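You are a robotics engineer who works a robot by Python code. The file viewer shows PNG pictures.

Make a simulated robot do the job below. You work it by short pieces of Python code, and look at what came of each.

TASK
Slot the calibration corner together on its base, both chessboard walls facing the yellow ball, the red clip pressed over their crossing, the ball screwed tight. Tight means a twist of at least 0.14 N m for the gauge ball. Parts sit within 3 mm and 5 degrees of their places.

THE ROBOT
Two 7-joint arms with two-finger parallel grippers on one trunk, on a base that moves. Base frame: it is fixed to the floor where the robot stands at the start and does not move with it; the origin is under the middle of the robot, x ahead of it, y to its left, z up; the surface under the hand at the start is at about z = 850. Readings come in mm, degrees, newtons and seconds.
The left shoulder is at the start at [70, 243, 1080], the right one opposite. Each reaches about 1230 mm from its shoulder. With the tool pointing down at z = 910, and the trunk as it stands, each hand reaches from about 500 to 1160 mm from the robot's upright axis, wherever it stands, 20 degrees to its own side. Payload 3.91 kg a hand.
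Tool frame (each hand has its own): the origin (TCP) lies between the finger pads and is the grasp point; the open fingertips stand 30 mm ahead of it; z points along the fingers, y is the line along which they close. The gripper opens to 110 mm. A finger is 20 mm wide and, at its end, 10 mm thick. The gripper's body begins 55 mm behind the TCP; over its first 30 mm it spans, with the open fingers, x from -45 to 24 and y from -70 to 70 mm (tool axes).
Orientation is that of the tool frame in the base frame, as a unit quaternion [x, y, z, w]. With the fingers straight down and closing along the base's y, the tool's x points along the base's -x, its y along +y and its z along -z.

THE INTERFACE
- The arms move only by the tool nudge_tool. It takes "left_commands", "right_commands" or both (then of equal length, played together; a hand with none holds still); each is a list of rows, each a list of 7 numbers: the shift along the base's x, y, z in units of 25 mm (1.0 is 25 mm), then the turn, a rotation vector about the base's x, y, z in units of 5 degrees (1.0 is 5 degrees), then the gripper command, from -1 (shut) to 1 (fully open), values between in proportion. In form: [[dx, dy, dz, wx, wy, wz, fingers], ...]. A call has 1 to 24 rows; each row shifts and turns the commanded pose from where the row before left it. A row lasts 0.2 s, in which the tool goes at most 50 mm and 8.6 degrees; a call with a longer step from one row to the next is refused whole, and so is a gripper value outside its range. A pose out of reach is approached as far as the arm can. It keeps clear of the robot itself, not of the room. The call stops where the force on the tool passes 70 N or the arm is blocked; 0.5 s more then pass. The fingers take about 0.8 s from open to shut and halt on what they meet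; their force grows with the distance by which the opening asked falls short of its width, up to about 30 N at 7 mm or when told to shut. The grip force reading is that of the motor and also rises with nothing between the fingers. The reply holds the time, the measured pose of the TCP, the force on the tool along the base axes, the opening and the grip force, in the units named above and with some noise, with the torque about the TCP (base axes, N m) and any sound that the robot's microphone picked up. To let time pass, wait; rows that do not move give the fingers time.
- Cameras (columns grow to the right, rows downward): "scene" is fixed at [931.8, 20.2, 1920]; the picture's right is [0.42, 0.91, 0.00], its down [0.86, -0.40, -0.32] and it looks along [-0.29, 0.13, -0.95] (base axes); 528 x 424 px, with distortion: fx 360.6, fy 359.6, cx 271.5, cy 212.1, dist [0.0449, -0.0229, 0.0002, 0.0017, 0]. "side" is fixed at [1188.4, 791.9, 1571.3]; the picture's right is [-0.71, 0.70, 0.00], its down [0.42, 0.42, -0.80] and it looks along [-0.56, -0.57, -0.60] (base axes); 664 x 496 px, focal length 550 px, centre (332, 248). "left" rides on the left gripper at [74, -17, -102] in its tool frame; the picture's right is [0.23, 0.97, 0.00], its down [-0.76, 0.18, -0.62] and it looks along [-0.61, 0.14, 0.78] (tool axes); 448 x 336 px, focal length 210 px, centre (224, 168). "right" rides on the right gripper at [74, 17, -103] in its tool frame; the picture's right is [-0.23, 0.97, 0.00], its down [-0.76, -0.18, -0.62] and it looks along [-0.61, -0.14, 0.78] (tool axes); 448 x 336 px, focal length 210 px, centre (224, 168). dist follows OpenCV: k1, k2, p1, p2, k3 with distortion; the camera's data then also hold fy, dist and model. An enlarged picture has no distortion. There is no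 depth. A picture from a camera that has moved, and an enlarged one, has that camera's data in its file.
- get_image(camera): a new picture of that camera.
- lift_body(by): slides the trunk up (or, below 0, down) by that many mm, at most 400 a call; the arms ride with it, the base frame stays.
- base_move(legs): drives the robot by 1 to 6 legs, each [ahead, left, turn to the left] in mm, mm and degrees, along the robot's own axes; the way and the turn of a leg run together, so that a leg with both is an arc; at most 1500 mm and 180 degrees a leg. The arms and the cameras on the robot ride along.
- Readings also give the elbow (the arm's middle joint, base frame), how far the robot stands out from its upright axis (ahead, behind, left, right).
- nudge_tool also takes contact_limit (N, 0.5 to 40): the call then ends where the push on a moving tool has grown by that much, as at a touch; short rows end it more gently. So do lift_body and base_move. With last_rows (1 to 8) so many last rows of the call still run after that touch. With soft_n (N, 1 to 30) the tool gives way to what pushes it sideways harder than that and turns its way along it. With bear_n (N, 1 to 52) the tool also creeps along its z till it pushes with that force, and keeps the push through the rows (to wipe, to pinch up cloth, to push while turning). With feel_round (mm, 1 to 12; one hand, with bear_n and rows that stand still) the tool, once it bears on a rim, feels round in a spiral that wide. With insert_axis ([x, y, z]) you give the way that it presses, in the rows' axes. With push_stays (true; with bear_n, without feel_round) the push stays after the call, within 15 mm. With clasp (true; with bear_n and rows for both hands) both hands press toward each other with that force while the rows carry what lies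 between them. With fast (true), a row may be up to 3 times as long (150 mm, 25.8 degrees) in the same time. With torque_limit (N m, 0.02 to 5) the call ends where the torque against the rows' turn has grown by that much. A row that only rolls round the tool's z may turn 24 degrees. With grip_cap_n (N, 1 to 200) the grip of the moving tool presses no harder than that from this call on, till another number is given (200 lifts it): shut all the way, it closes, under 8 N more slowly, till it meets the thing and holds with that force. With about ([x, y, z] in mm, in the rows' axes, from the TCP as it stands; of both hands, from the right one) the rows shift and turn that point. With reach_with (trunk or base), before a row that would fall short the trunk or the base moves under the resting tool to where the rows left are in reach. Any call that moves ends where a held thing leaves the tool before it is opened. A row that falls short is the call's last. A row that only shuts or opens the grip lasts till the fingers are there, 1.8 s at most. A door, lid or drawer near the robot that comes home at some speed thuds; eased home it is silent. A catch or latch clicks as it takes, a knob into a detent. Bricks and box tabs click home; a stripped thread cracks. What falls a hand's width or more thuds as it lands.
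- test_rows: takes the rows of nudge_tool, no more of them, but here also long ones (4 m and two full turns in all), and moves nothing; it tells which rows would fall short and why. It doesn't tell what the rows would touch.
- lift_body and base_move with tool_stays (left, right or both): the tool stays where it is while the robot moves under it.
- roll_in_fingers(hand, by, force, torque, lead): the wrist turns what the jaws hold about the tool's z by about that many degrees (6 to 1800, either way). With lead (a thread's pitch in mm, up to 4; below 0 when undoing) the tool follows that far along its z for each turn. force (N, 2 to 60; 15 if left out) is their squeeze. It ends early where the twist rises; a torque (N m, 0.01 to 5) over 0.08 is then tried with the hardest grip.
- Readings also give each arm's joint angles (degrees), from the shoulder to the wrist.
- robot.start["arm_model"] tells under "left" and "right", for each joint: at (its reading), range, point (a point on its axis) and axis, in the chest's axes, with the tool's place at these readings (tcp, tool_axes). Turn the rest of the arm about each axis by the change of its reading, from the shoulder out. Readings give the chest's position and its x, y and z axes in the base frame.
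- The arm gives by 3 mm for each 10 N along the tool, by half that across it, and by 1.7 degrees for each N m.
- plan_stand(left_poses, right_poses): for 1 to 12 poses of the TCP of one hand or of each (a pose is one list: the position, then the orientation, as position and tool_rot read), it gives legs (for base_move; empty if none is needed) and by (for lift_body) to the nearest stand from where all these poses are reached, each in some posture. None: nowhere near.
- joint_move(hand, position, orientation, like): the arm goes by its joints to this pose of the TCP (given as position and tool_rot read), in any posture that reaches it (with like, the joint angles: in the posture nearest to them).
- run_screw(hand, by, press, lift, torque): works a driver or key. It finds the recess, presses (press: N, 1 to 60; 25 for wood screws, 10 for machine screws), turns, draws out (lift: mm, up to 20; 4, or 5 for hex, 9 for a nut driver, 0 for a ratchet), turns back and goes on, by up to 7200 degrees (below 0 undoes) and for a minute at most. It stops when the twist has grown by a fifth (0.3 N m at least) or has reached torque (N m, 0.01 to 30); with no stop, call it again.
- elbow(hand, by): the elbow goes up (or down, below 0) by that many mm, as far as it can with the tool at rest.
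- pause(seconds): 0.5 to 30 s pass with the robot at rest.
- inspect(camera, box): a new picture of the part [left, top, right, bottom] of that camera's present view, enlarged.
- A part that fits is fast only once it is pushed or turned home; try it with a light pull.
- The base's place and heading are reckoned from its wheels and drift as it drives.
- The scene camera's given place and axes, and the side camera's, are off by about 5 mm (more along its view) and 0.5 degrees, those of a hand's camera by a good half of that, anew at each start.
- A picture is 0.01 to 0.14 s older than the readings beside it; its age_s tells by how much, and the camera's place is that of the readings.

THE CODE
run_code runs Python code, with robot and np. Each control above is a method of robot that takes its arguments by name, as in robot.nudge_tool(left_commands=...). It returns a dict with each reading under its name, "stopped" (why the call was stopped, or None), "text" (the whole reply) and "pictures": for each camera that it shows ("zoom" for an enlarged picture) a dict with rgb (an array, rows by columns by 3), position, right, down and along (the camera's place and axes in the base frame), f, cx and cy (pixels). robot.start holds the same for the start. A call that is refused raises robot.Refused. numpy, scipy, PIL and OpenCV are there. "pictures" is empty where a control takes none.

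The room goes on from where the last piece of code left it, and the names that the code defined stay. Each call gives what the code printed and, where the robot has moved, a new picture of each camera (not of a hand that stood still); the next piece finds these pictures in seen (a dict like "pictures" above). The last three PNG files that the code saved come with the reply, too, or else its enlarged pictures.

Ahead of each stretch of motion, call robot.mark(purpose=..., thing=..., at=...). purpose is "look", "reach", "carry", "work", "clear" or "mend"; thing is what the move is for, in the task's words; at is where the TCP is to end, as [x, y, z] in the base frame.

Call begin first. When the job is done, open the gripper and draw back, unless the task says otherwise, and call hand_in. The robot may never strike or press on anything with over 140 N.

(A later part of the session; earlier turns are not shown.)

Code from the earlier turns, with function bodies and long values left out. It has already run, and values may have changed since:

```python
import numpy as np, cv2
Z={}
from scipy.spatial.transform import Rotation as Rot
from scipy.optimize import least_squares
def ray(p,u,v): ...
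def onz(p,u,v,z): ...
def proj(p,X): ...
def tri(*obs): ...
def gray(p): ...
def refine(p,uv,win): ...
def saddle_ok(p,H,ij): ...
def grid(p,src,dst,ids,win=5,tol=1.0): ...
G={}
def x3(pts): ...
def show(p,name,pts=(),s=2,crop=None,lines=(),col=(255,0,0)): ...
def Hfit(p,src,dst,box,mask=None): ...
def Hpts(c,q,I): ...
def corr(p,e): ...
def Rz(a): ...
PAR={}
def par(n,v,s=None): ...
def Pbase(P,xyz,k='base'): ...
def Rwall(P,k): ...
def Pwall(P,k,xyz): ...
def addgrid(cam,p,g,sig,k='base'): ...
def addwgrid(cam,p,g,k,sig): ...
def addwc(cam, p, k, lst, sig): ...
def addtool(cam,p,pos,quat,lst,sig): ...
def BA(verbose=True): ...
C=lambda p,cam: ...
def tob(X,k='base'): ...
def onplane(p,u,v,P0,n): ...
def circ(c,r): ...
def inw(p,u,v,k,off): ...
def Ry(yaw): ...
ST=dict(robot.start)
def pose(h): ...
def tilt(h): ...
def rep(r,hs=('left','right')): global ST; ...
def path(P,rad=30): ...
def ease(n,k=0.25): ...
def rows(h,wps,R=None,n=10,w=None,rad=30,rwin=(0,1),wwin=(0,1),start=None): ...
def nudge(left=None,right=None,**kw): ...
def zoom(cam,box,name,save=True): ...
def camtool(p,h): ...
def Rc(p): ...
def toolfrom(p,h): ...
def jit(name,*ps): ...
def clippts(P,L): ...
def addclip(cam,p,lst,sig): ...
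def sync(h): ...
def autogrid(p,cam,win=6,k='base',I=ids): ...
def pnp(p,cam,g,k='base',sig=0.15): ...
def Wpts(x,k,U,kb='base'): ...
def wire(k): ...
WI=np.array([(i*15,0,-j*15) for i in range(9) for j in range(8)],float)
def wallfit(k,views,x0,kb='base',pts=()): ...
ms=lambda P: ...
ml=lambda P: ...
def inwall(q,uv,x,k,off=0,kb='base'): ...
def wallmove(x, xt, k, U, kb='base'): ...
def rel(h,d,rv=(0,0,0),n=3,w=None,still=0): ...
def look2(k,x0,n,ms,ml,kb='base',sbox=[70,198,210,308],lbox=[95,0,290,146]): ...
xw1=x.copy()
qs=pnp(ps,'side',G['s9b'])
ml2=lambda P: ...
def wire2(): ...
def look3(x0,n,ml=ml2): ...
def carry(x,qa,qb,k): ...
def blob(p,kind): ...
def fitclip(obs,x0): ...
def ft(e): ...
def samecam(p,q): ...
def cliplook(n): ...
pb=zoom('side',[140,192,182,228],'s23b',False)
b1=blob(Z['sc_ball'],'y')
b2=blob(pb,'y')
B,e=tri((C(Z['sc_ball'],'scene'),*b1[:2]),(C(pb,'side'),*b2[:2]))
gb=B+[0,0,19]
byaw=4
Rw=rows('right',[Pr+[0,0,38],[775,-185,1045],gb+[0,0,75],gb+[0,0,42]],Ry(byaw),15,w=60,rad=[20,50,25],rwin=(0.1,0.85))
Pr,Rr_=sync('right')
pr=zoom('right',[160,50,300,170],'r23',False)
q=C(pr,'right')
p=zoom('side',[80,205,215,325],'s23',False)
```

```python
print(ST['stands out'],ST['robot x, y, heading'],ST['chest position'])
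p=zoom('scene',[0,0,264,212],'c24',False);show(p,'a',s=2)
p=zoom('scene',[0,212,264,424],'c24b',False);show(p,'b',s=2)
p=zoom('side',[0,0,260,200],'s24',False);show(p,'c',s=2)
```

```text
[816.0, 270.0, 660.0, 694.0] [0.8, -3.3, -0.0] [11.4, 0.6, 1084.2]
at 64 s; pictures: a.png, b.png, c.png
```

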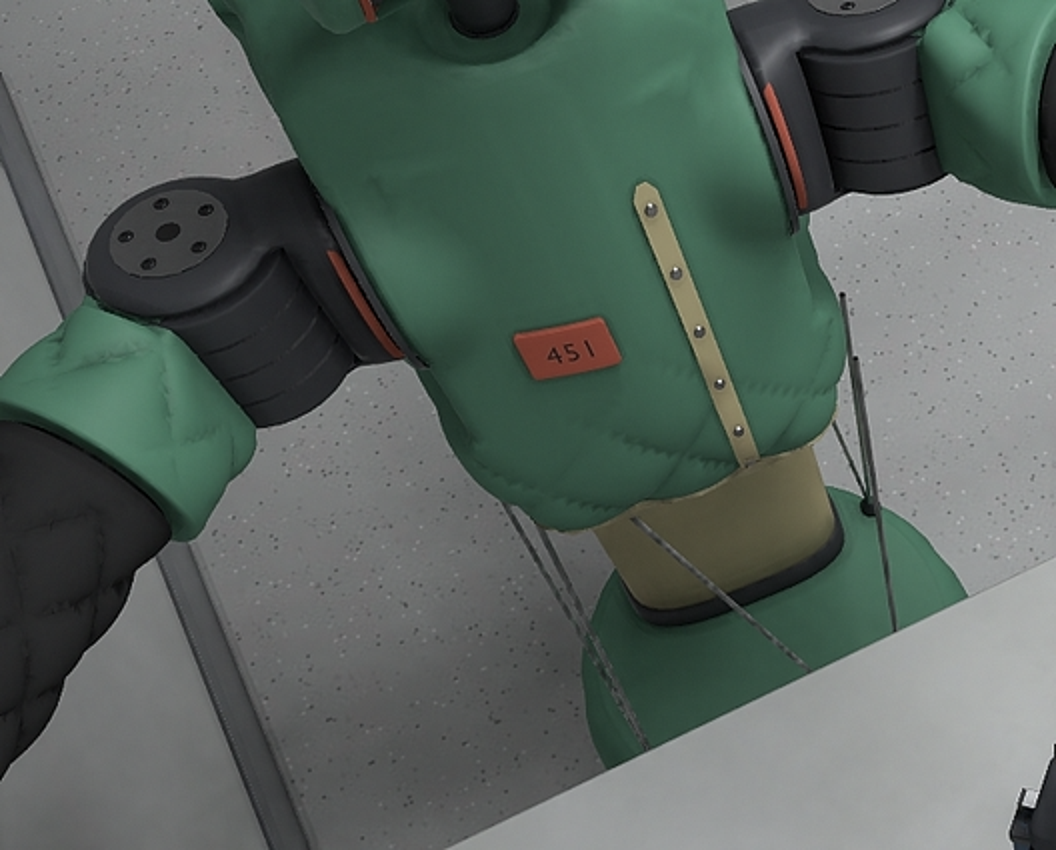

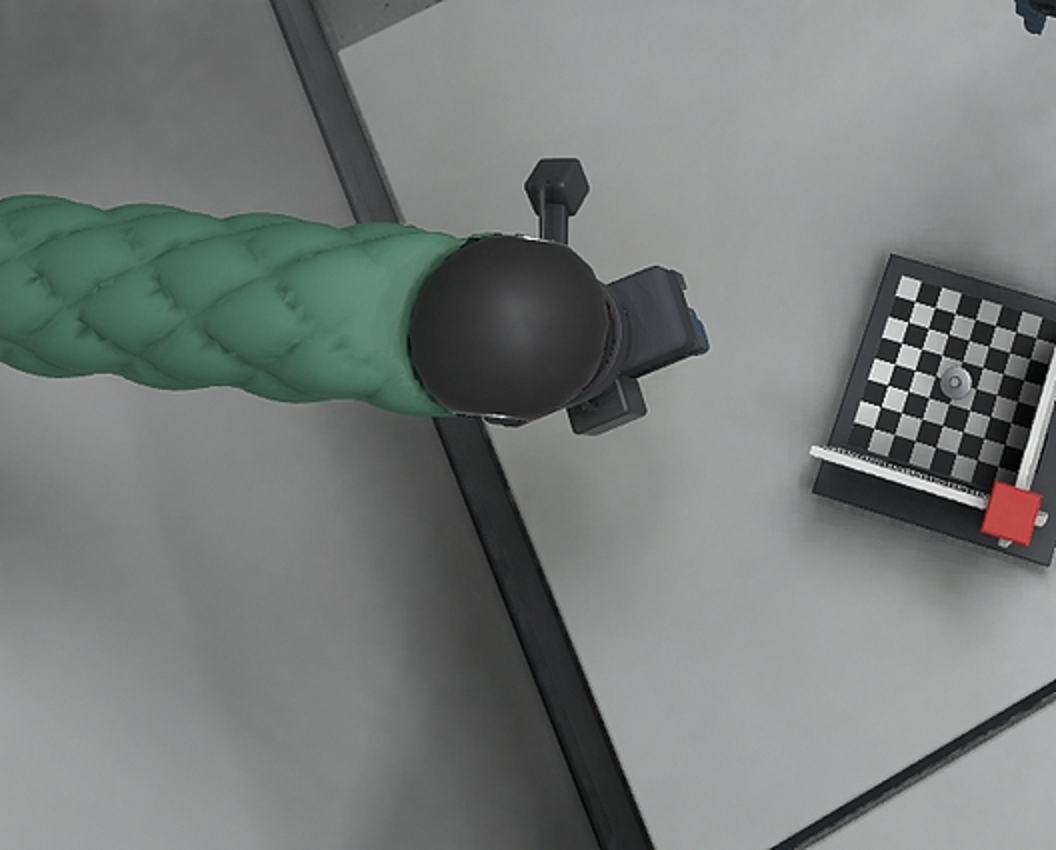

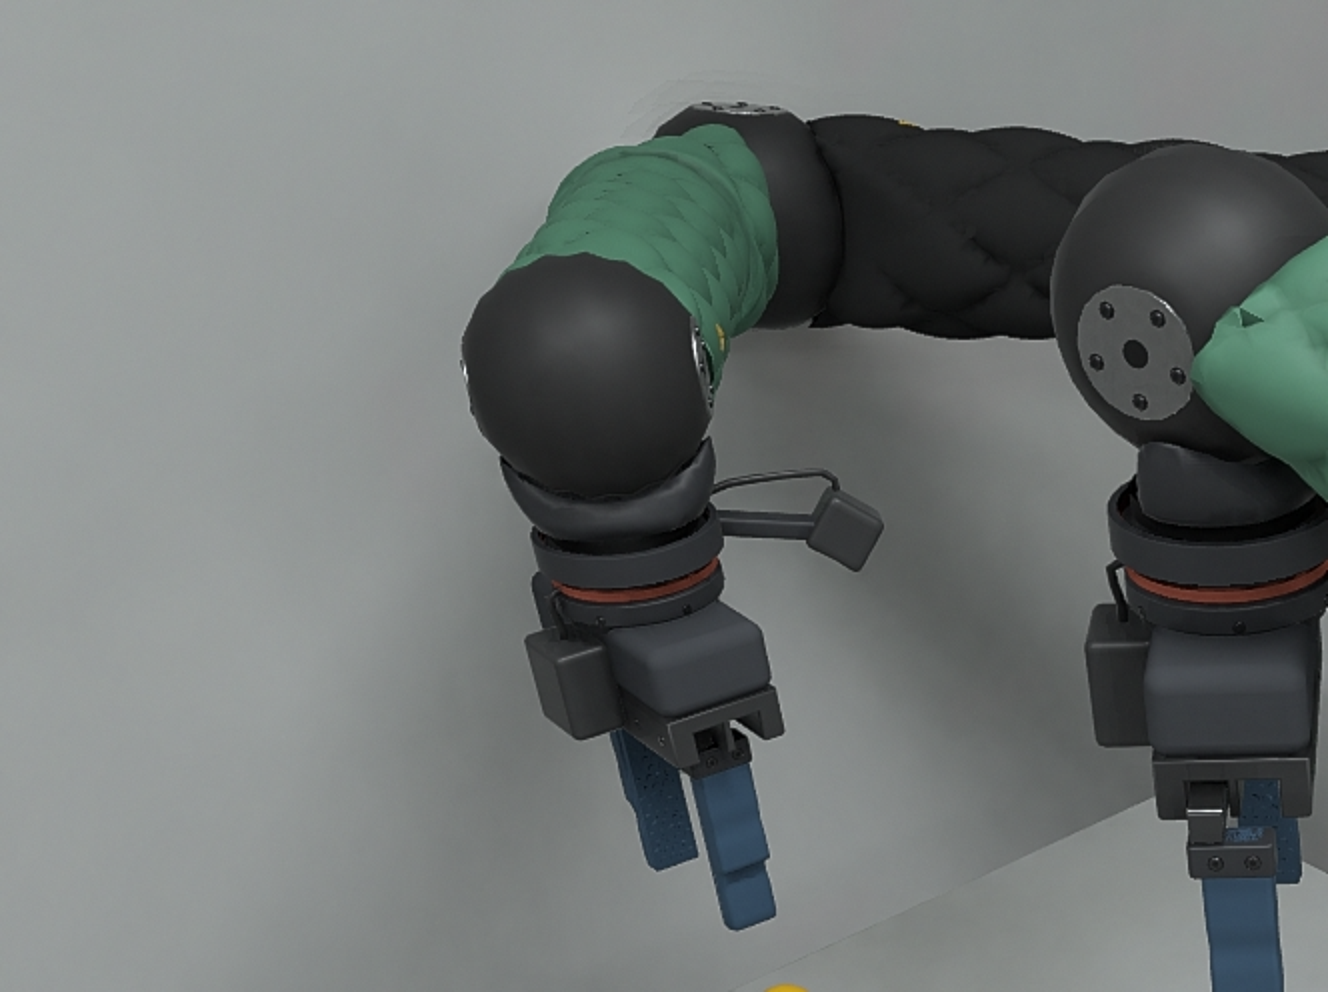

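```python
qa2=C(Z['c24'],'scene');qb2=C(Z['c24b'],'scene')
print('floor line',[onz(qa2,u/2,v/2,0) for u,v in[(2,75),(88,290),(196,548),(318,848)]],onz(qb2,338/2,48/2,0))
print('table edge',[onz(qb2,u/2,v/2,850) for u,v in[(338,50),(655,848)]],'front',onz(qa2,1050/2,563/2,850))
# corner check
q=samecam(Z['s23'],qs)
show(q,'a',[],2,lines=[proj(q,Wpts(np.array([0,-4.2,106.7,0,0,0]),'w2',l)) for l in wire2()]+[proj(q,Wpts(xw1,'w1',l)) for l in wire('w1')])
pw=zoom('right',[280,10,448,190],'r24',False);G['r24']=autogrid(pw,'right',5);qr=pnp(pw,'right',G['r24'])
x2=wallfit('w2',[(qr,lambda P:(P[:,0]>30)&(P[:,1]>20))],[0,-4.2,106.7,0,0,0])
show(qr,'b',proj(qr,Wpts(x2,'w2',WI)),3)
AM=robot.start['arm_model']
def fk(h,qj,chest=None,axes=None):
    m=AM[h];pts=np.array(m['point']+[m['tcp']],float);ax=np.array(m['axis'],float);Rt=np.array(m['tool_axes'],float)
    for i in range(7):
        R=Rot.from_rotvec(ax[i]/np.linalg.norm(ax[i])*np.radians(qj[i]-m['at'][i]));o=pts[i].copy()
        pts[i+1:]=R.apply(pts[i+1:]-o)+o
        if i<6: ax[i+1:]=R.apply(ax[i+1:])
        Rt=R.apply(Rt)
    A=np.array(ST['chest axes']);return pts@A+ST['chest position'],Rt@A
pts,Rt=fk('right',ST['right_joint angles']);print(pts)
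S_=pts[1];a_=np.linalg.norm(pts[3]-S_);b_=np.linalg.norm(pts[5]-pts[3]);wl=pts[5,2]-pts[7,2];print(a_,b_,wl)
def elb(T,z):
    W=np.array(T)+[0,0,wl];d=np.linalg.norm(W-S_);u=(W-S_)/d;t=(a_**2-b_**2+d*d)/(2*d);rr=np.sqrt(a_**2-t*t)
    e1=np.cross(u,[0,0,1]);e1/=np.linalg.norm(e1);e2=np.cross(e1,u);c=S_+u*t
    s=np.clip((z-c[2])/(rr*e2[2]),-1,1);return c+rr*(e1*np.sqrt(1-s*s)+e2*s)
for z in(1133,1250,1300,1350,1400):print(z,elb(Pr,z),elb(gb,z-50),elb([837,-39,935],z-50))
```

```text
floor line [array([-1628.72,  -797.21,    -0.  ]), array([-1138.78,  -764.29,     0.  ]), array([-614.18, -722.78,    0.  ]), array([ -81.98, -685.  ,    0.  ])] [  -0.87 -679.44    0.  ]
table edge [array([ 412.79, -372.16,  850.  ]), array([1022.84, -333.04,  850.  ])] front [376.65 239.41 850.  ]
grid n 39 of 39 rms 0.109
pnp right [-1.22 -0.95  0.46  0.06  0.04 -0.01] rms 0.11
wall [  1.16   7.76 112.97  -3.26   0.73  -1.24] ncc [0.82]
[[  71.18 -157.11 1084.92]
 [  71.16 -243.71 1084.83]
 [ 181.93 -361.64 1097.17]
 [ 466.49 -611.37 1133.28]
 [ 577.25 -494.55 1164.55]
 [ 745.82 -205.41 1221.34]
 [ 746.19 -205.15 1166.33]
 [ 747.15 -204.57 1031.41]]
542.0363620456704 500.58616969849254 189.9352083952274
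1133 [ 471.23 -606.25 1133.  ] [ 429.68 -650.24 1083.  ] [ 568.45 -459.37 1083.  ]
1250 [ 448.66 -595.87 1250.  ] [ 426.36 -636.62 1200.  ] [ 559.5  -448.81 1200.  ]
1300 [ 438.3  -579.44 1300.  ] [ 424.89 -619.74 1250.  ] [ 552.17 -431.2  1250.  ]
1350 [ 427.42 -554.47 1350.  ] [ 423.39 -595.06 1300.  ] [ 542.22 -403.75 1300.  ]
1400 [ 415.89 -518.72 1400.  ] [ 421.84 -560.75 1350.  ] [ 528.66 -362.82 1350.  ]
at 64 s; pictures: a.png, b.png
```

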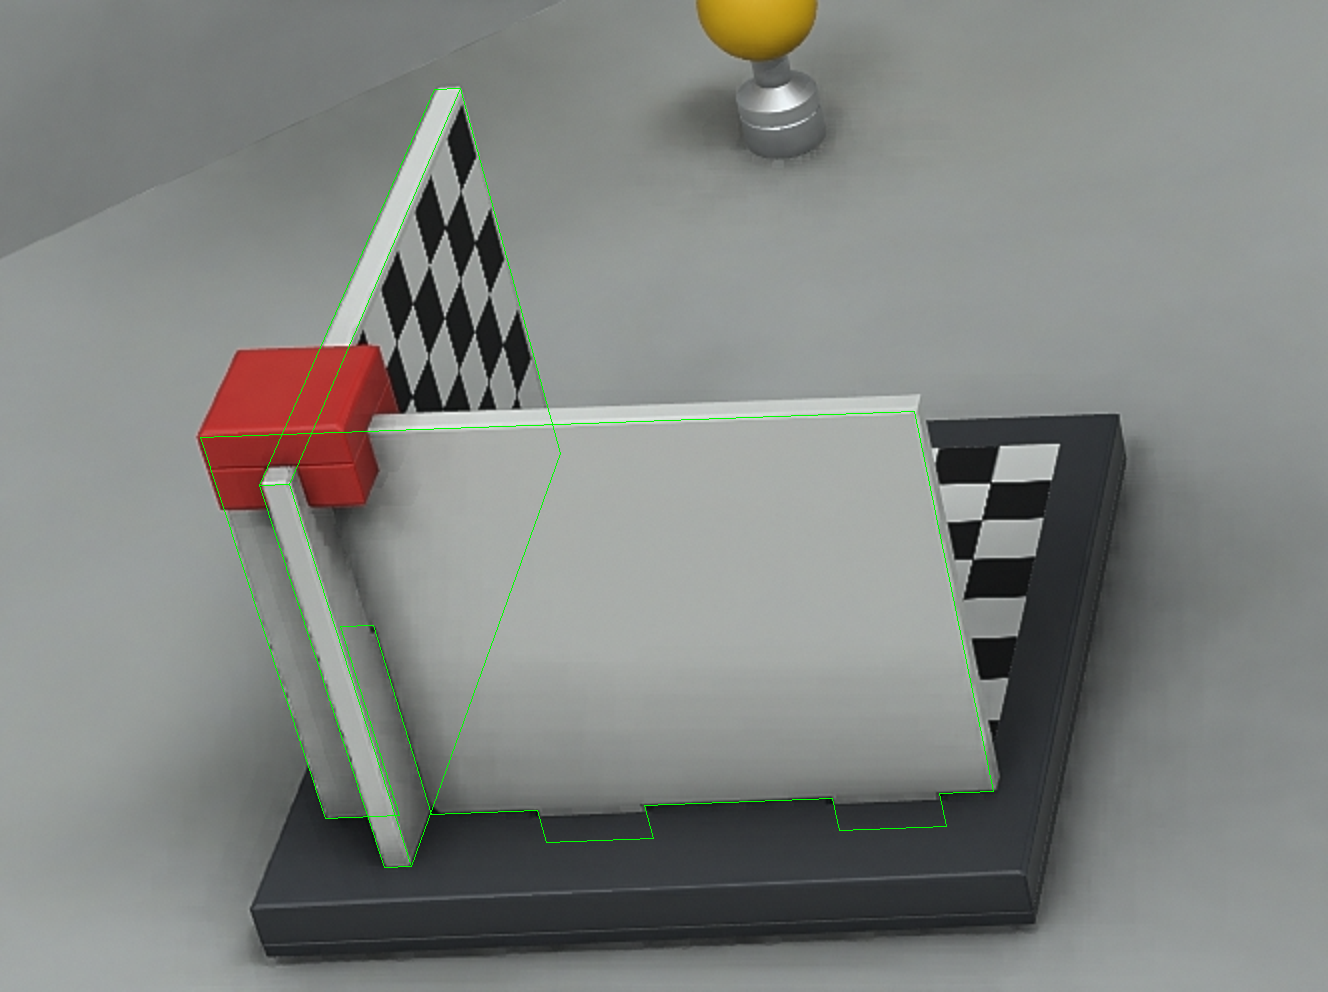

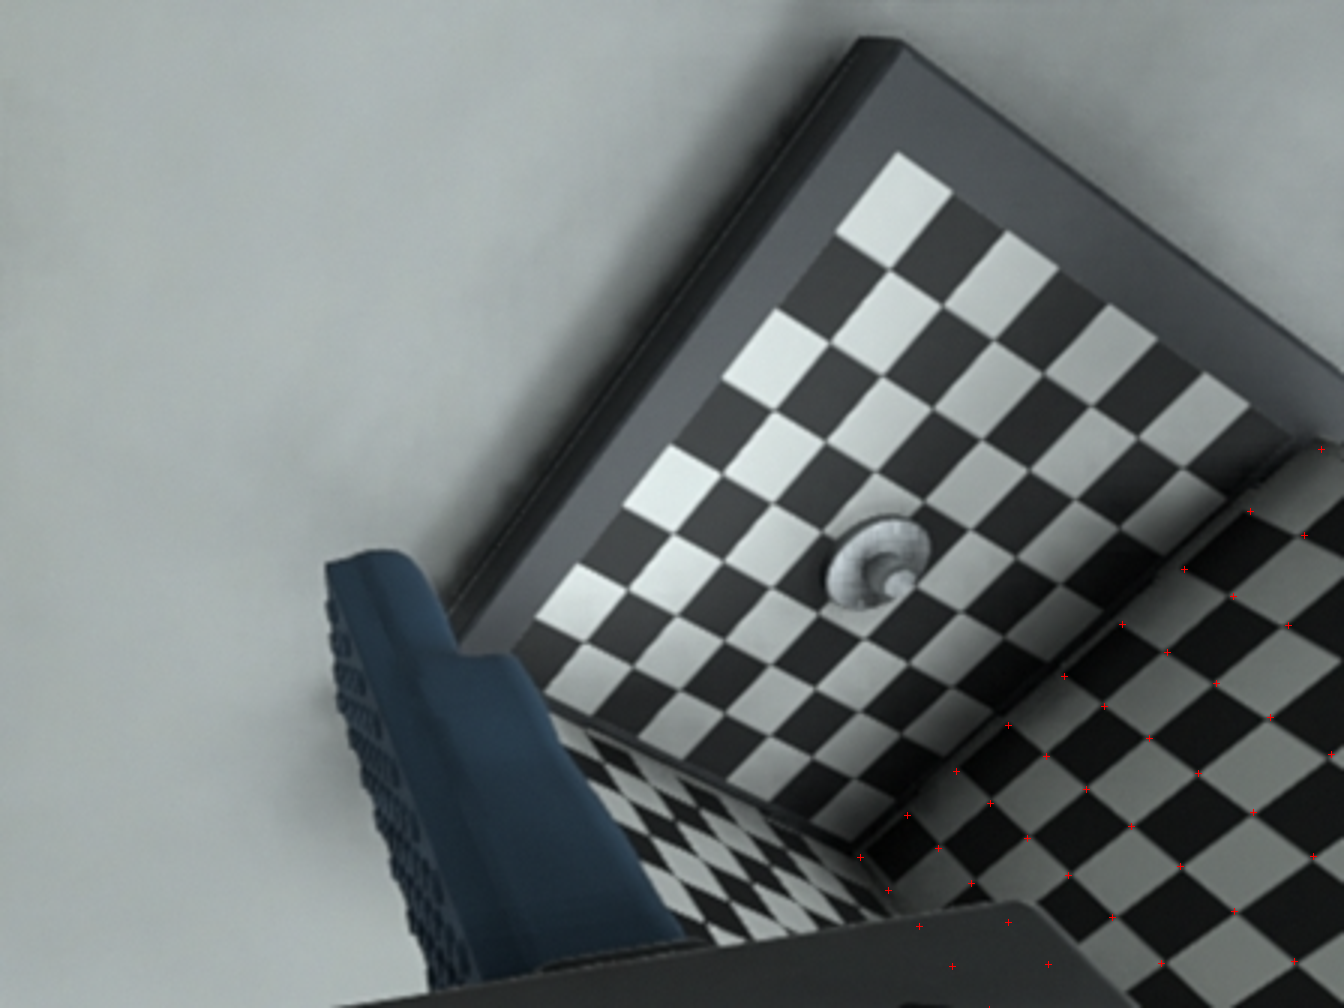

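```python
robot.mark(purpose='mend',thing='right elbow up and clear of the room wall before reaching the yellow ball',at=Pr.tolist())
r=rep(robot.elbow(hand='right',by=290),['right'])
print(ST['stands out'])
Pr,Rr_=sync('right');print(Pr,tilt('right'))
```

```text
t 65.3 stopped: stopped (right hand): the arm was blocked; the commanded pose is now the measured one
right [ 757.  -203.2 1021.3] rpy [ 0.22  0.23 -2.41] F [0.1, -0.1, -0.5] T [0.02, 0.02, 0.01] w 59.0 gf 0.0 elbow [458.5, -607.4, 1161.9] q [101.3, 46.8, -90.0, 105.5, -80.5, 95.5, -118.6]
['right hand out of reach, approached as far as the arm can: row 1', 'the right forearm leant on something, up to 48 N', 'stops so far: 2', 'stopped (right hand): the arm was blocked; the commanded pose is now the measured one']
[816.0, 270.0, 658.0, 693.0]
[ 755.13 -205.89 1020.7 ] [ 0.23  0.18 -2.32]
at 65 s; pictures: scene, side
```

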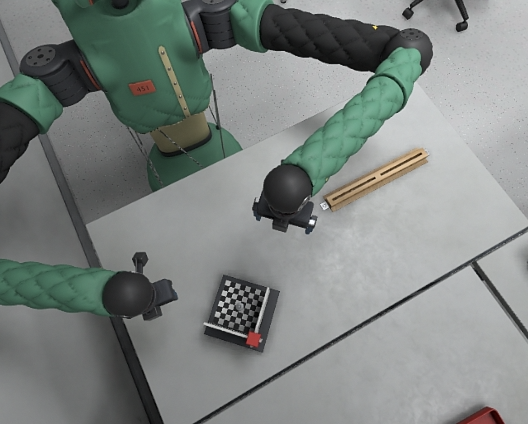

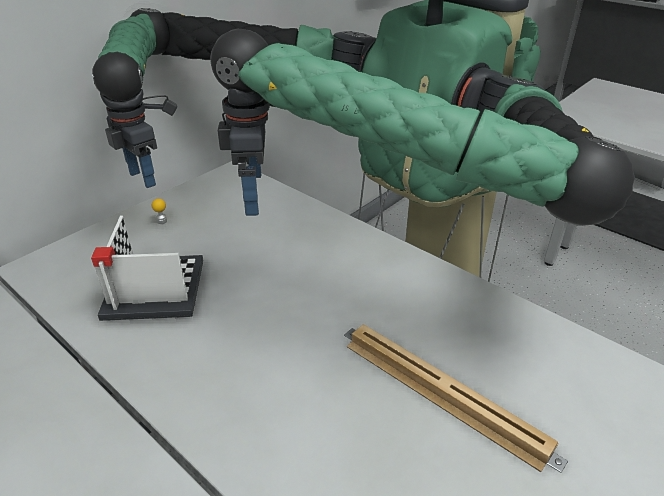

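```python
def ikstep(h,qj,T,Rt):
    qj=np.array(qj,float)
    for it in range(30):
        def err(q):
            p,A=fk(h,q);Rm=Rot.from_matrix(A.T);return np.r_[T-p[7],np.degrees((Rt*Rm.inv()).as_rotvec())*5]
        e=err(qj)
        if np.linalg.norm(e)<.05:break
        J=np.stack([(e-err(qj+np.eye(7)[i]*.01))/.01 for i in range(7)],1);qj+=np.linalg.pinv(J)@e*min(1,20/np.linalg.norm(e))
    return qj
back=np.array([805,-135,1050.])
q1=ikstep('right',ST['right_joint angles'],back+[-9,0,8],Ry(0));print(q1,fk('right',q1)[0][3])
robot.mark(purpose='mend',thing='right arm off the room wall',at=back.tolist())
r=nudge(right=rows('right',[back],Ry(0),6))
print(ST['stands out'])
```

```text
[ 102.27   37.26  -89.48   96.13  -79.49   96.89 -120.48] [ 513.5  -542.84 1181.37]
t 66.9 stopped: None
right [ 804.9 -131.3 1052.2] rpy [-0.23  0.23 -0.  ] F [0.7, 0.3, 0.7] T [-0.01, -0.04, 0.04] w 60.0 gf 0.0 elbow [509.7, -541.0, 1186.8] q [102.3, 37.3, -89.4, 96.5, -79.7, 96.8, -120.2]
["right joints allow a turn about the tool's z of: [300.0, -50.0]", 'stops so far: 2']
[864.0, 270.0, 660.0, 622.0]
at 67 s; pictures: scene, right, side
```

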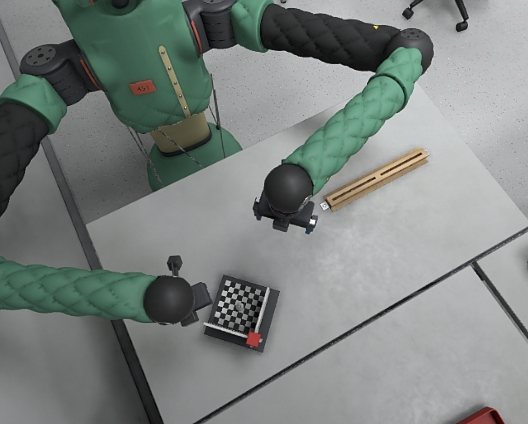

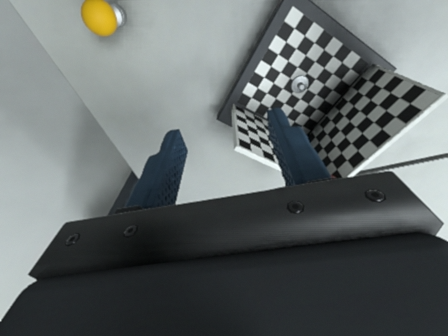

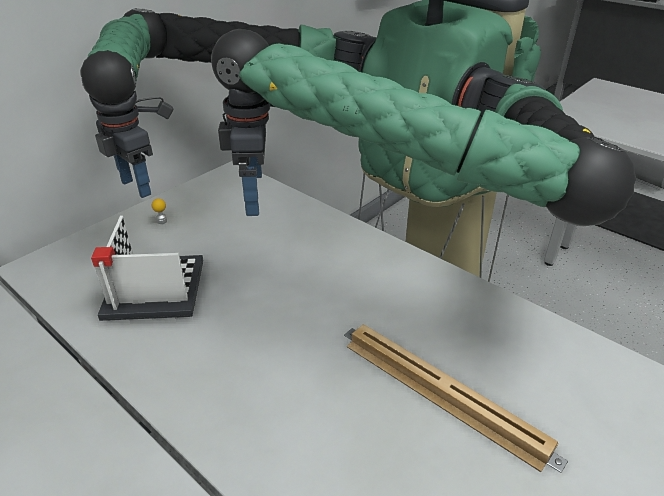

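```python
q0=np.array(ST['right_joint angles']);p0,A0=fk('right',q0);off=p0[7]-np.array(ST['right_position']);R0=Rot.from_matrix(A0.T)
def swivel(q,dz):
    q=q.copy();z0=fk('right',q)[0][3,2];T=fk('right',q)[0][7]
    for i in range(400):
        def f(q):
            p,A=fk('right',q);return np.r_[p[7],np.degrees((Rot.from_matrix(A.T)*R0.inv()).as_rotvec())*5]
        J=np.stack([(f(q+np.eye(7)[k]*.01)-f(q))/.01 for k in range(7)],1);n=np.linalg.svd(J)[2][-1]
        if fk('right',q+n*.1)[0][3,2]<fk('right',q)[0][3,2]:n=-n
        q=ikstep('right',q+n*2,T,R0)
        if fk('right',q)[0][3,2]-z0>=dz:break
    return q
def wallgap(q):
    p=fk('right',q)[0];return min(e[1]-(-696+0.07*e[0])-56 for e in(p[3],p[4]))
for dz in(150,180,210,240):
    q=swivel(q0,dz);print(dz,q,fk('right',q)[0][3],round(wallgap(q)))
    for T in(gb+[0,0,60],gb,np.array([837,-39,935.])):
        q=ikstep('right',q,T+off,R0);print('   ',q,fk('right',q)[0][3],round(wallgap(q)))
```

```text
150 [ 124.01   32.57 -119.99   96.5   -62.95   78.03 -126.51] [ 473.85 -508.6  1334.84] 98
    [ 125.77   46.96 -126.22  112.6   -71.16   73.8  -124.7 ] [ 401.34 -619.31 1296.32] -7
    [ 121.99   46.53 -128.23  113.3   -75.15   69.52 -123.19] [ 416.97 -616.85 1274.4 ] -6
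    [ 114.58   22.99 -120.43   90.98  -66.87   70.85 -122.04] [ 543.23 -426.24 1280.8 ] 176
180 [ 128.13   30.28 -126.22   96.51  -58.68   74.08 -128.79] [ 464.17 -491.38 1366.11] 116
    [ 130.97   43.91 -133.49  112.6   -67.53   69.01 -126.6 ] [ 396.36 -600.18 1334.04] 12
    [ 127.1    43.28 -135.43  113.3   -71.47   64.52 -124.82] [ 415.53 -596.32 1312.72] 15
    [ 118.18   20.8  -126.01   90.98  -62.23   66.96 -124.02] [ 536.69 -408.5  1310.17] 194
210 [ 131.91   27.58 -132.18   96.51  -54.09   70.25 -131.45] [ 454.3  -470.62 1395.81] 138
    [ 135.65   40.18 -140.44  112.6   -63.3    64.03 -129.08] [ 391.32 -575.46 1372.  ] 37
    [ 131.67   39.35 -142.32  113.3   -67.14   59.27 -127.07] [ 414.06 -569.88 1351.26] 41
    [ 121.5    18.29 -131.39   90.98  -57.27   63.22 -126.42] [ 529.46 -387.8  1337.65] 215
240 [ 135.29   24.54 -137.84   96.51  -49.15   66.62 -134.55] [ 444.4  -446.57 1423.35] 162
    [ 139.66   35.89 -146.9   112.61  -58.39   59.03 -132.26] [ 386.45 -545.19 1408.57] 68
    [ 135.56   34.82 -148.73  113.3   -62.03   53.94 -130.1 ] [ 412.63 -537.59 1388.27] 74
    [ 124.54   15.48 -136.56   90.98  -51.93   59.67 -129.29] [ 521.61 -364.31 1362.91] 239
at 67 s; pictures: none, as the robot has not moved
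```

```python
robot.mark(purpose='mend',thing='right elbow up, clear of the room wall',at=ST['right_position'])
r=rep(robot.elbow(hand='right',by=210),['right']);print(ST['stands out'])
Pr,Rr_=sync('right');print(Pr,tilt('right'))
q=np.array(ST['right_joint angles']);print('gap now',wallgap(q))
for T in(np.array([745,-208,1015.]),gb+[0,0,42],gb):
    q=ikstep('right',q,T+off,R0);print('   ',q,fk('right',q)[0][3],round(wallgap(q)))
```

```text
t 69.1 stopped: None
right [ 804.8 -132.1 1050. ] rpy [-0.11  0.23 -0.  ] F [-0.1, 0.0, -0.4] T [-0.03, -0.02, -0.05] w 60.0 gf 0.2 elbow [448.7, -467.2, 1401.0] q [132.5, 27.1, -133.2, 96.4, -53.2, 69.6, -132.0]
['stops so far: 2']
[871.0, 270.0, 659.0, 562.0]
[ 804.63 -132.2  1050.82] [-0.12  0.09  0.01]
gap now 142.73852424867442
    [ 136.19   35.92 -138.14  107.55  -58.31   66.42 -130.9 ] [ 404.13 -540.53 1392.29] 71
    [ 135.26   39.39 -142.14  112.83  -63.61   61.85 -129.12] [ 396.13 -568.86 1371.39] 43
    [ 132.42   38.74 -143.44  113.24  -66.29   58.49 -127.67] [ 412.63 -564.49 1356.71] 47
at 69 s; pictures: scene, side
```

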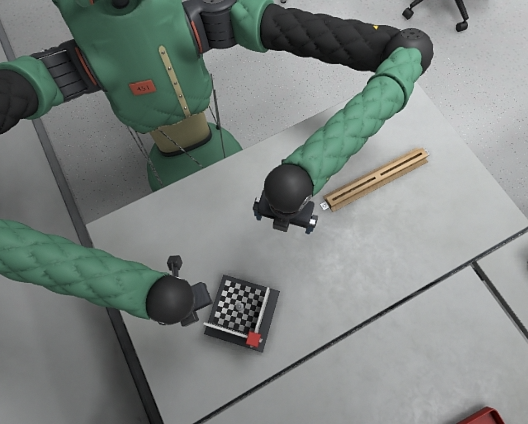

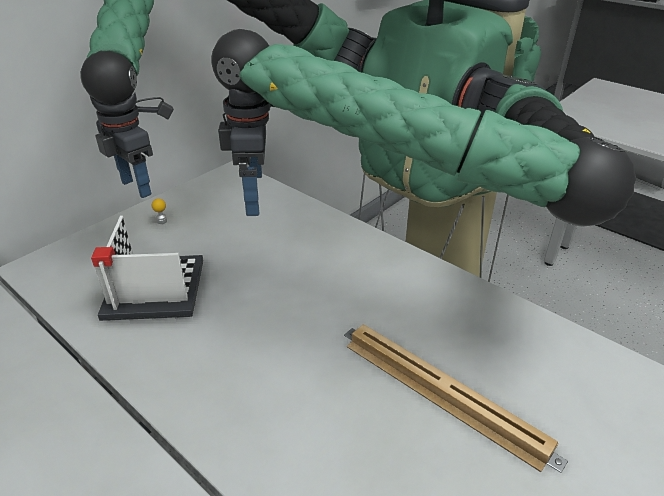

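```python
robot.mark(purpose='reach',thing='yellow ball',at=gb.tolist())
r=nudge(right=rows('right',[[742,-212,1010]],Ry(byaw),8));print(ST['stands out'])
q=np.array(ST['right_joint angles']);g0=wallgap(q);g1_=wallgap(ikstep('right',q,gb+[0,0,42]+off,R0));print('gap',g0,'next',g1_)
Pr,Rr_=sync('right');print(Pr,tilt('right'))
pr=zoom('right',[150,20,290,140],'r25',False);q=C(pr,'right')
show(q,'a',proj(q,B),2,lines=[proj(q,circ([B[0],B[1],849.8],11))])
```

```text
t 71.8 stopped: None
right [ 743.2 -211.1 1011.1] rpy [-0.11  0.    3.67] F [-0.4, -0.1, -0.3] T [-0.01, 0.0, 0.02] w 60.0 gf 0.0 elbow [418.4, -583.8, 1322.5] q [127.9, 42.0, -125.4, 107.4, -66.2, 75.0, -130.0]
["right joints allow a turn about the tool's z of: [310.0, -40.0]", 'stops so far: 2']
[807.0, 270.0, 658.0, 679.0]
gap 26.47347799505394 next -1.3505236656052375
[ 742.57 -212.8  1011.62] [-0.01 -0.17  3.77]
at 72 s; pictures: scene, right, side, a.png
```

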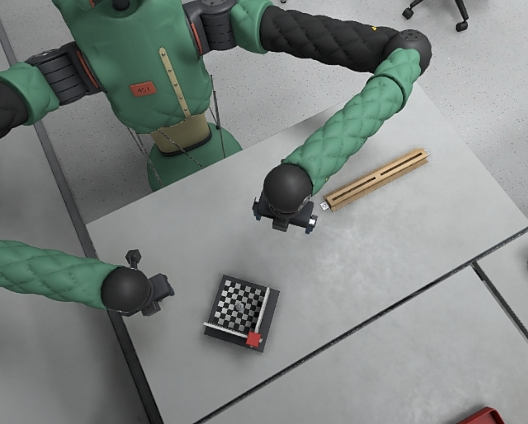

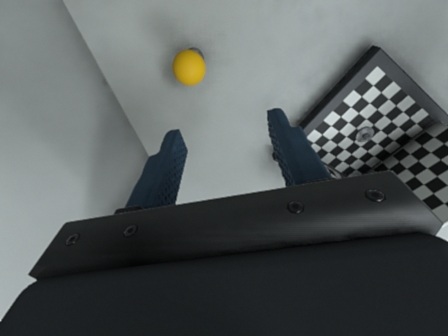

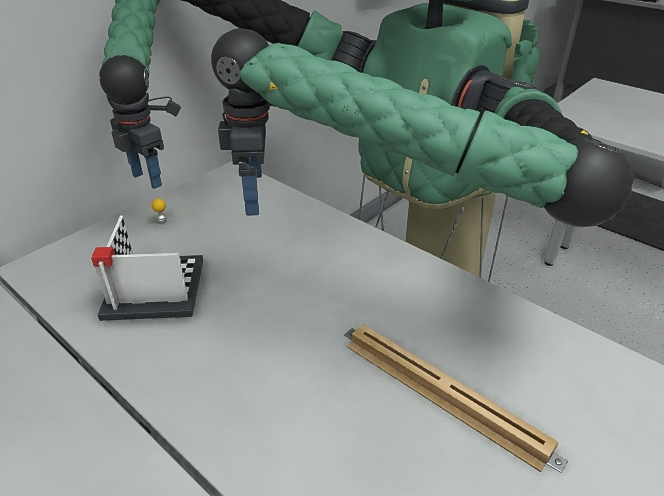

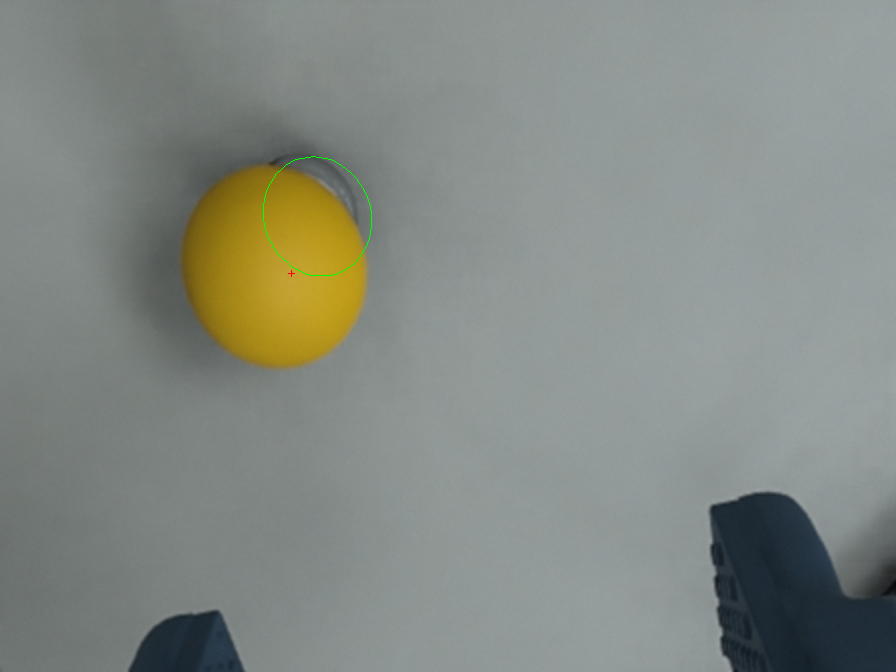

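```python
ps=robot.get_image(camera='side')['pictures']['side'];q=C(ps,'side')
print('other table legs',onz(q,550,264,0),onz(q,566,248,0),'mat',onz(q,523,202,0))
print('other table top corners z750',onz(q,548,130,750),onz(q,593,78,750),onz(q,663,160,750))
p=zoom('scene',[200,0,528,130],'c26',False);q=C(p,'scene');show(p,'a',s=2)
def gapfor(dx,dy,T):
    S=S_+[dx,dy,0];W=np.array(T)+[0,0,wl];d=np.linalg.norm(W-S);u=(W-S)/d;t=(a_**2-b_**2+d*d)/(2*d);rr=np.sqrt(a_**2-t*t)
    e1=np.cross(u,[0,0,1]);e1/=np.linalg.norm(e1);e=S+u*t+rr*e1;return e,round(e[1]-(-696+0.07*e[0])-56),round(d)
for dx,dy in[(-100,120),(-80,130),(-60,150)]:print(dx,dy,gapfor(dx,dy,gb),gapfor(dx,dy,gb+[0,0,60]),gapfor(dx,dy,[837,-39,935]))
```

```text
other table legs [-920.6   93.1    0. ] [-1089.23    86.82     0.  ] mat [-1313.94  -269.6      0.  ]
other table top corners z750 [-608.6    54.35  750.  ] [-1225.85   -65.22   750.  ] [-664.26  419.16  750.  ]
-100 120 (array([ 316.69, -541.23, 1094.51]), 77, 755) (array([ 316.72, -539.21, 1126.75]), 79, 759) (array([ 456.63, -363.88, 1106.03]), 244, 871)
-80 130 (array([ 319.47, -544.9 , 1094.54]), 73, 737) (array([ 319.5 , -542.93, 1126.9 ]), 75, 741) (array([ 465.9 , -374.43, 1106.08]), 233, 850)
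-60 150 (array([ 316.74, -541.3 , 1094.57]), 77, 721) (array([ 316.81, -539.36, 1127.03]), 78, 725) (array([ 470.96, -379.95, 1106.15]), 227, 829)
at 72 s; pictures: a.png
```

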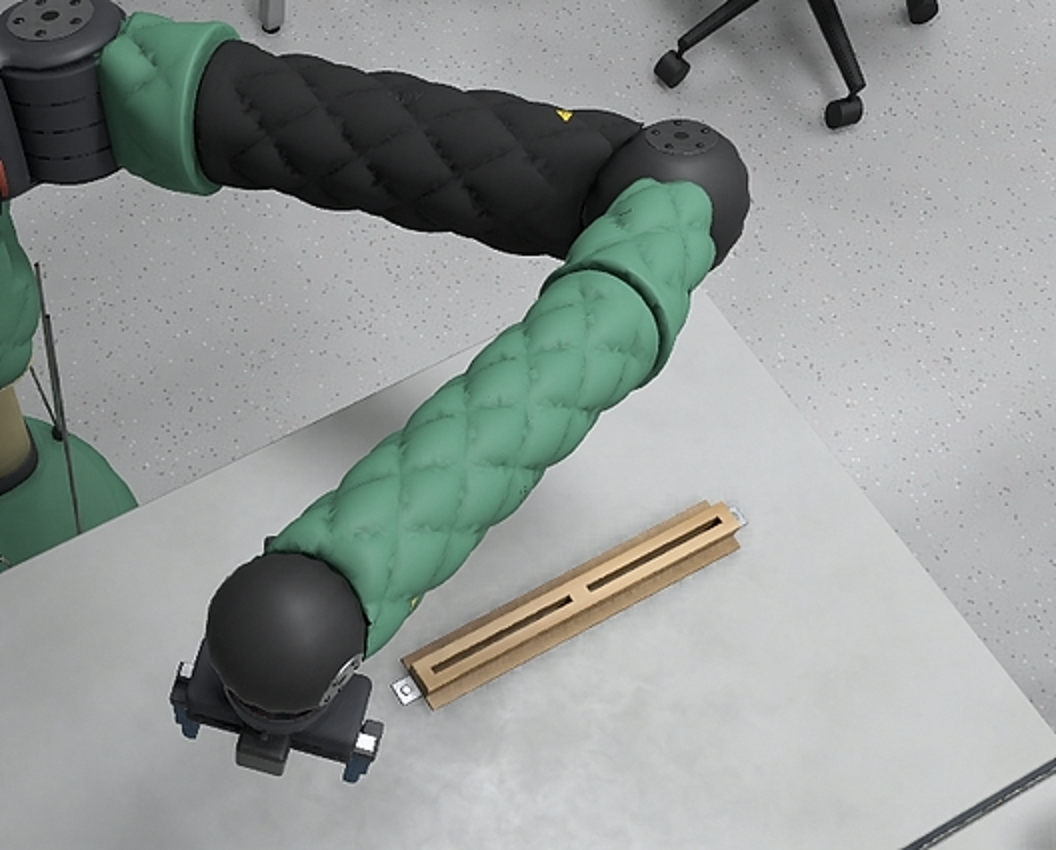

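```python
robot.mark(purpose='mend',thing='step away from the room wall to reach the yellow ball',at=[683,-62,1011])
r=rep(robot.base_move(legs=[[-60,150,0]],tool_stays='left'));print(ST['stands out'],ST['robot x, y, heading'],ST['chest position'])
Pr,Rr_=sync('right');print(Pr,tilt('right'),wallgap(np.array(ST['right_joint angles'])))
```

```text
t 75.5 stopped: None
left [ 722.5  140.  1122.7] rpy [  0.08  -0.21 -40.75] F [-0.2, -0.9, 0.7] T [0.01, -0.01, 0.03] w 109.5 gf 0.2 elbow [495.1, 584.3, 1216.7] q [105.3, 24.9, -85.0, 91.5, 103.6, -100.3, 27.7]
right [ 683.1  -63.9 1011.4] rpy [0.12 0.11 4.24] F [-0.3, 0.3, 0.6] T [-0.03, -0.01, 0.02] w 60.0 gf 0.0 elbow [358.4, -435.1, 1320.4] q [127.6, 42.1, -125.4, 107.6, -66.4, 74.9, -130.4]
['stops so far: 2']
[839.0, 270.0, 517.0, 681.0] [-61.4, 151.3, -0.0] [-48.1, 146.7, 1080.4]
[ 682.79  -64.96 1009.97] [ 0.04 -0.07  4.28] 176.30834539225765
at 76 s; pictures: scene, right, left, side
```

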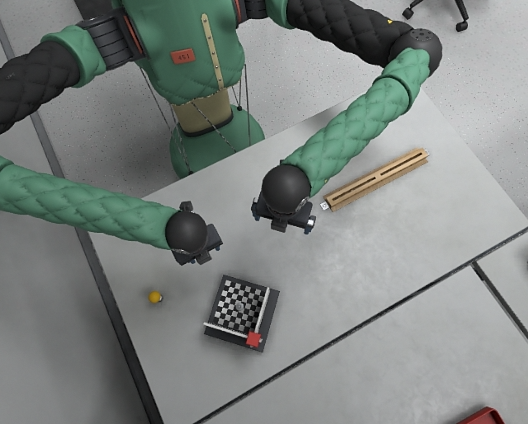

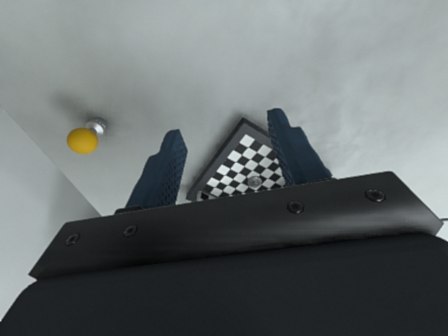

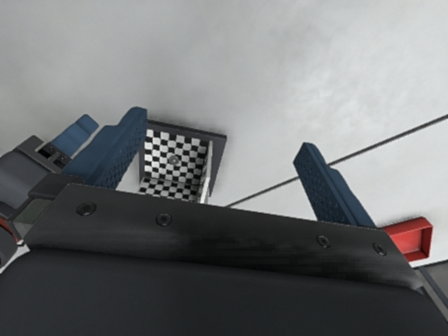

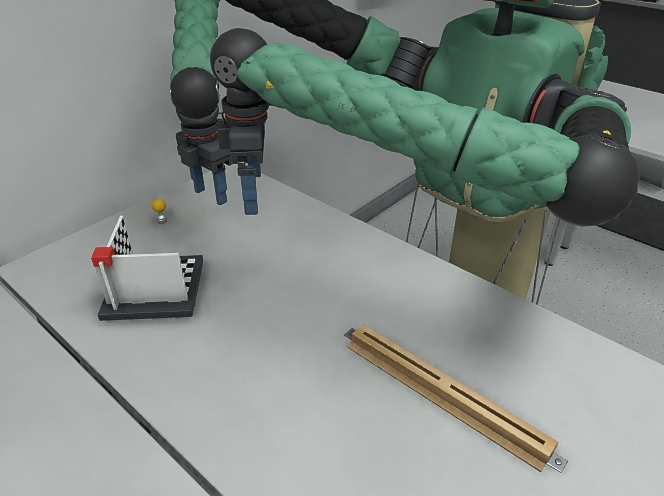

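```python
def pnp(p,cam,g,k='base',sig=0.15,sp=3.):
    q=C(p,cam);X=Pbase(PAR,np.c_[g[0]*15,np.zeros(len(g[0]))],k)
    s=np.array([sp,sp,sp,.2,.2,.2]) if cam in('left','right') else np.array([.3,.3,.3,.01,.01,.01])
    r=least_squares(lambda e:np.r_[((proj(corr(q,e),X)-g[1])/sig).ravel(),e/s],np.zeros(6))
    o=corr(q,r.x);print('pnp',cam,'shift',o['position']-q['position'],'turn',np.degrees((Rc(o)*Rc(q).inv()).as_rotvec()),'rms',round(float(np.sqrt((r.fun[:-6]**2).mean())*sig),3));return o
def sphere(p,rad=None):
    a=p['rgb'].astype(float);Y=cv2.GaussianBlur(((a[...,0]+a[...,1])/2-a[...,2])/(a.sum(2)+30),(0,0),1)
    m=(Y>0.17).astype(np.uint8);cs=cv2.findContours(m,cv2.RETR_EXTERNAL,cv2.CHAIN_APPROX_NONE)[0];c=max(cs,key=len).reshape(-1,2)+.5
    D=np.array([ray(p,u,v)[1] for u,v in c]);ax=D.mean(0);ax/=np.linalg.norm(ax)
    rng=np.random.default_rng(0);best=None
    for i in range(400):
        k=rng.choice(len(D),3,replace=False)
        try:n=np.linalg.solve(D[k],np.ones(3))
        except:continue
        if np.linalg.norm(n)<=1:continue
        e=np.arccos(np.clip(D@n/np.linalg.norm(n),-1,1))-np.arccos(1/np.linalg.norm(n));inl=abs(e)*p['f']<0.8
        if best is None or inl.sum()>best.sum():best=inl
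    n=np.linalg.lstsq(D[best],np.ones(best.sum()),rcond=None)[0];al=np.arccos(1/np.linalg.norm(n))+0.5/p['f']
    return n/np.linalg.norm(n),al,best.mean()
pr=zoom('right',[170,105,300,205],'r27',False);G['r27']=autogrid(pr,'right',5);qr=pnp(pr,'right',G['r27'])
pb=zoom('right',[45,100,125,170],'r27b',False);q=C(pb,'right');n,al,f_=sphere(q)
print('ball by hand cam',q['position']+n*(B[2]-q['position'][2])/n[2],'dia',2*np.sin(al)*(B[2]-q['position'][2])/n[2],f_,B)
```

```text
grid n 26 of 26 rms 0.071
pnp right shift [ 0.97  0.6  -0.29] turn [ 0.06  0.05 -0.03] rms 0.071
ball by hand cam [ 716.35 -243.29  893.89] dia 31.63394694528548 1.0 [ 717.04 -240.84  893.89]
at 76 s; pictures: 196_zoom.png, 197_zoom.png
```

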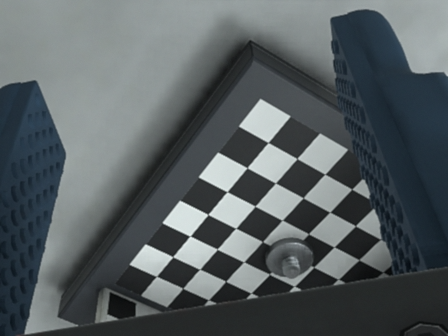

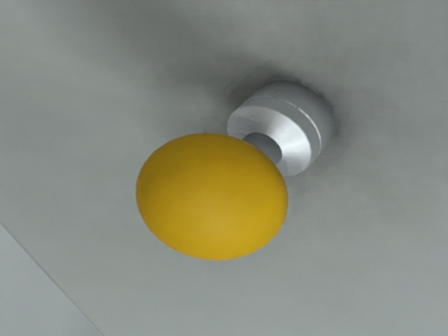

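```python
gb=np.array([716.4,-243.0,B[2]+19])
robot.mark(purpose='reach',thing='yellow ball',at=gb.tolist())
Rw=rows('right',[gb+[0,0,72],gb+[0,0,38]],Ry(byaw),10,rad=30)
print(robot.test_rows(right_commands=Rw)['text'])
r=nudge(right=Rw);print('gap',wallgap(np.array(ST['right_joint angles'])))
Pr,Rr_=sync('right');print(Pr,tilt('right'))
pb=zoom('right',[165,70,285,160],'r28',False);q=C(pb,'right');n,al,f_=sphere(q)
Bc=q['position']+n*15.85/np.sin(al);print('ball',Bc,q['position']+n*(B[2]-q['position'][2])/n[2],f_,'in tool',Rr_.inv().apply(Bc-Pr))
show(q,'a',proj(q,Bc),2,lines=[proj(q,circ(Bc-[0,0,44],11))])
```

```text
every row is in reach
t 78.7 stopped: None
right [ 718.9 -239.1  953.2] rpy [0.12 0.11 4.24] F [-0.1, -0.5, 0.2] T [0.02, 0.0, -0.03] w 60.0 gf 0.1 elbow [304.0, -527.7, 1223.2] q [119.5, 56.2, -121.7, 101.7, -76.0, 80.2, -144.4]
["right joints allow a turn about the tool's z of: [320.0, -20.0]", 'stops so far: 2']
gap 87.36406906565514
[ 716.84 -242.39  951.68] [ 0.01 -0.14  4.29]
ball [ 716.49 -243.78  892.73] [ 715.97 -243.69  893.89] 0.9975903614457832 in tool [ 0.6  -1.37 58.95]
at 79 s; pictures: scene, right, side, a.png
```

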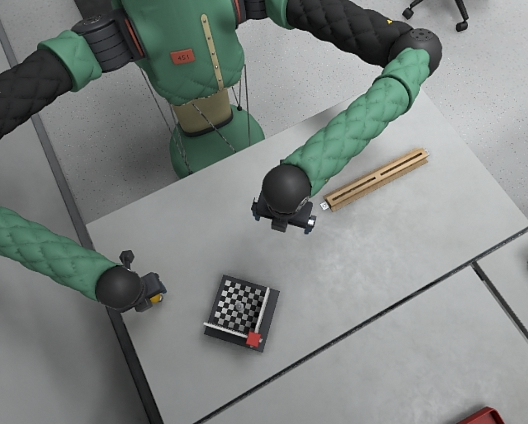

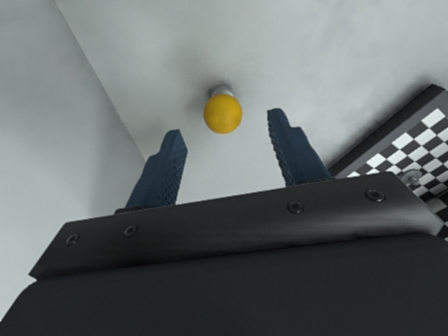

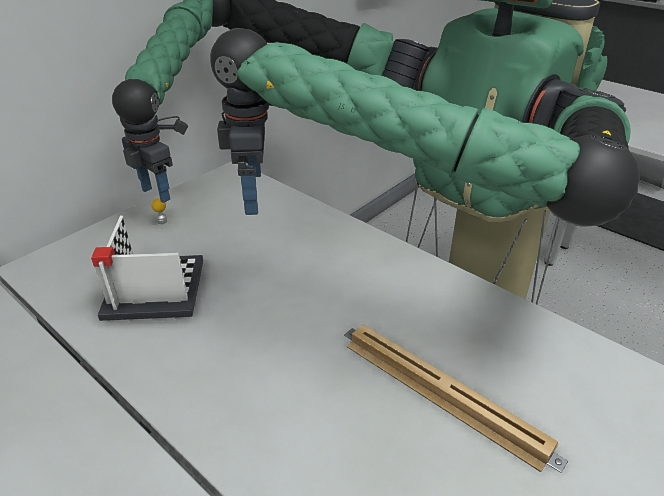

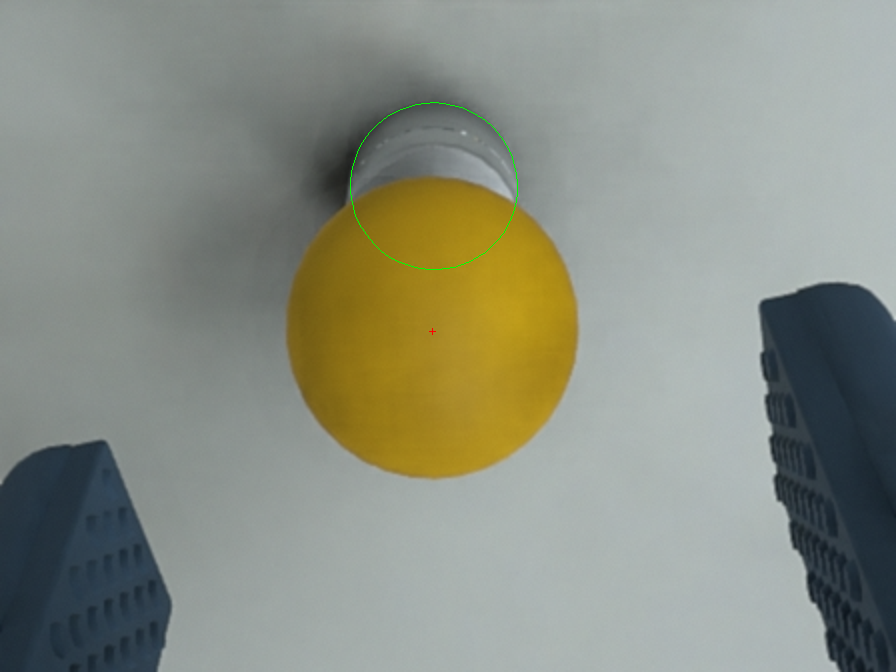

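```python
r=nudge(right=rows('right',[Bc+[-0.2,0,19.5]],Ry(4.2),5,w=46))
def balltool(n):
    global Pr,Rr_
    Pr,Rr_=sync('right')
    pb=zoom('right',[165,75,285,165],'r'+n,False);q=C(pb,'right');nn,al,f_=sphere(q)
    Bc=q['position']+nn*15.85/np.sin(al);bt=Rr_.inv().apply(Bc-Pr);print('TCP',Pr,tilt('right'),'ball',Bc,round(f_,2),'in tool',bt)
    show(q,'a',proj(q,Bc),2,lines=[proj(q,circ(Bc-[0,0,44],11))]);return Bc,bt
Bc,bt=balltool('29')
ps=zoom('side',[132,180,192,228],'s29',False);show(ps,'b',s=1.5)
```

```text
t 80.6 stopped: None
right [ 718.  -240.8  910.7] rpy [-0.1   0.35  4.01] F [-0.9, 0.1, -1.1] T [-0.01, -0.01, 0.01] w 45.3 gf 0.0 elbow [310.9, -524.0, 1209.9] q [117.0, 56.0, -123.1, 101.7, -77.6, 77.4, -144.0]
["right joints allow a turn about the tool's z of: [320.0, -20.0]", 'stops so far: 2']
TCP [ 718.09 -244.14  910.16] [-0.11  0.3   3.99] ball [ 717.49 -244.25  892.31] 0.85 in tool [ 0.51 -0.03 17.85]
at 81 s; pictures: scene, right, side, a.png, b.png
```

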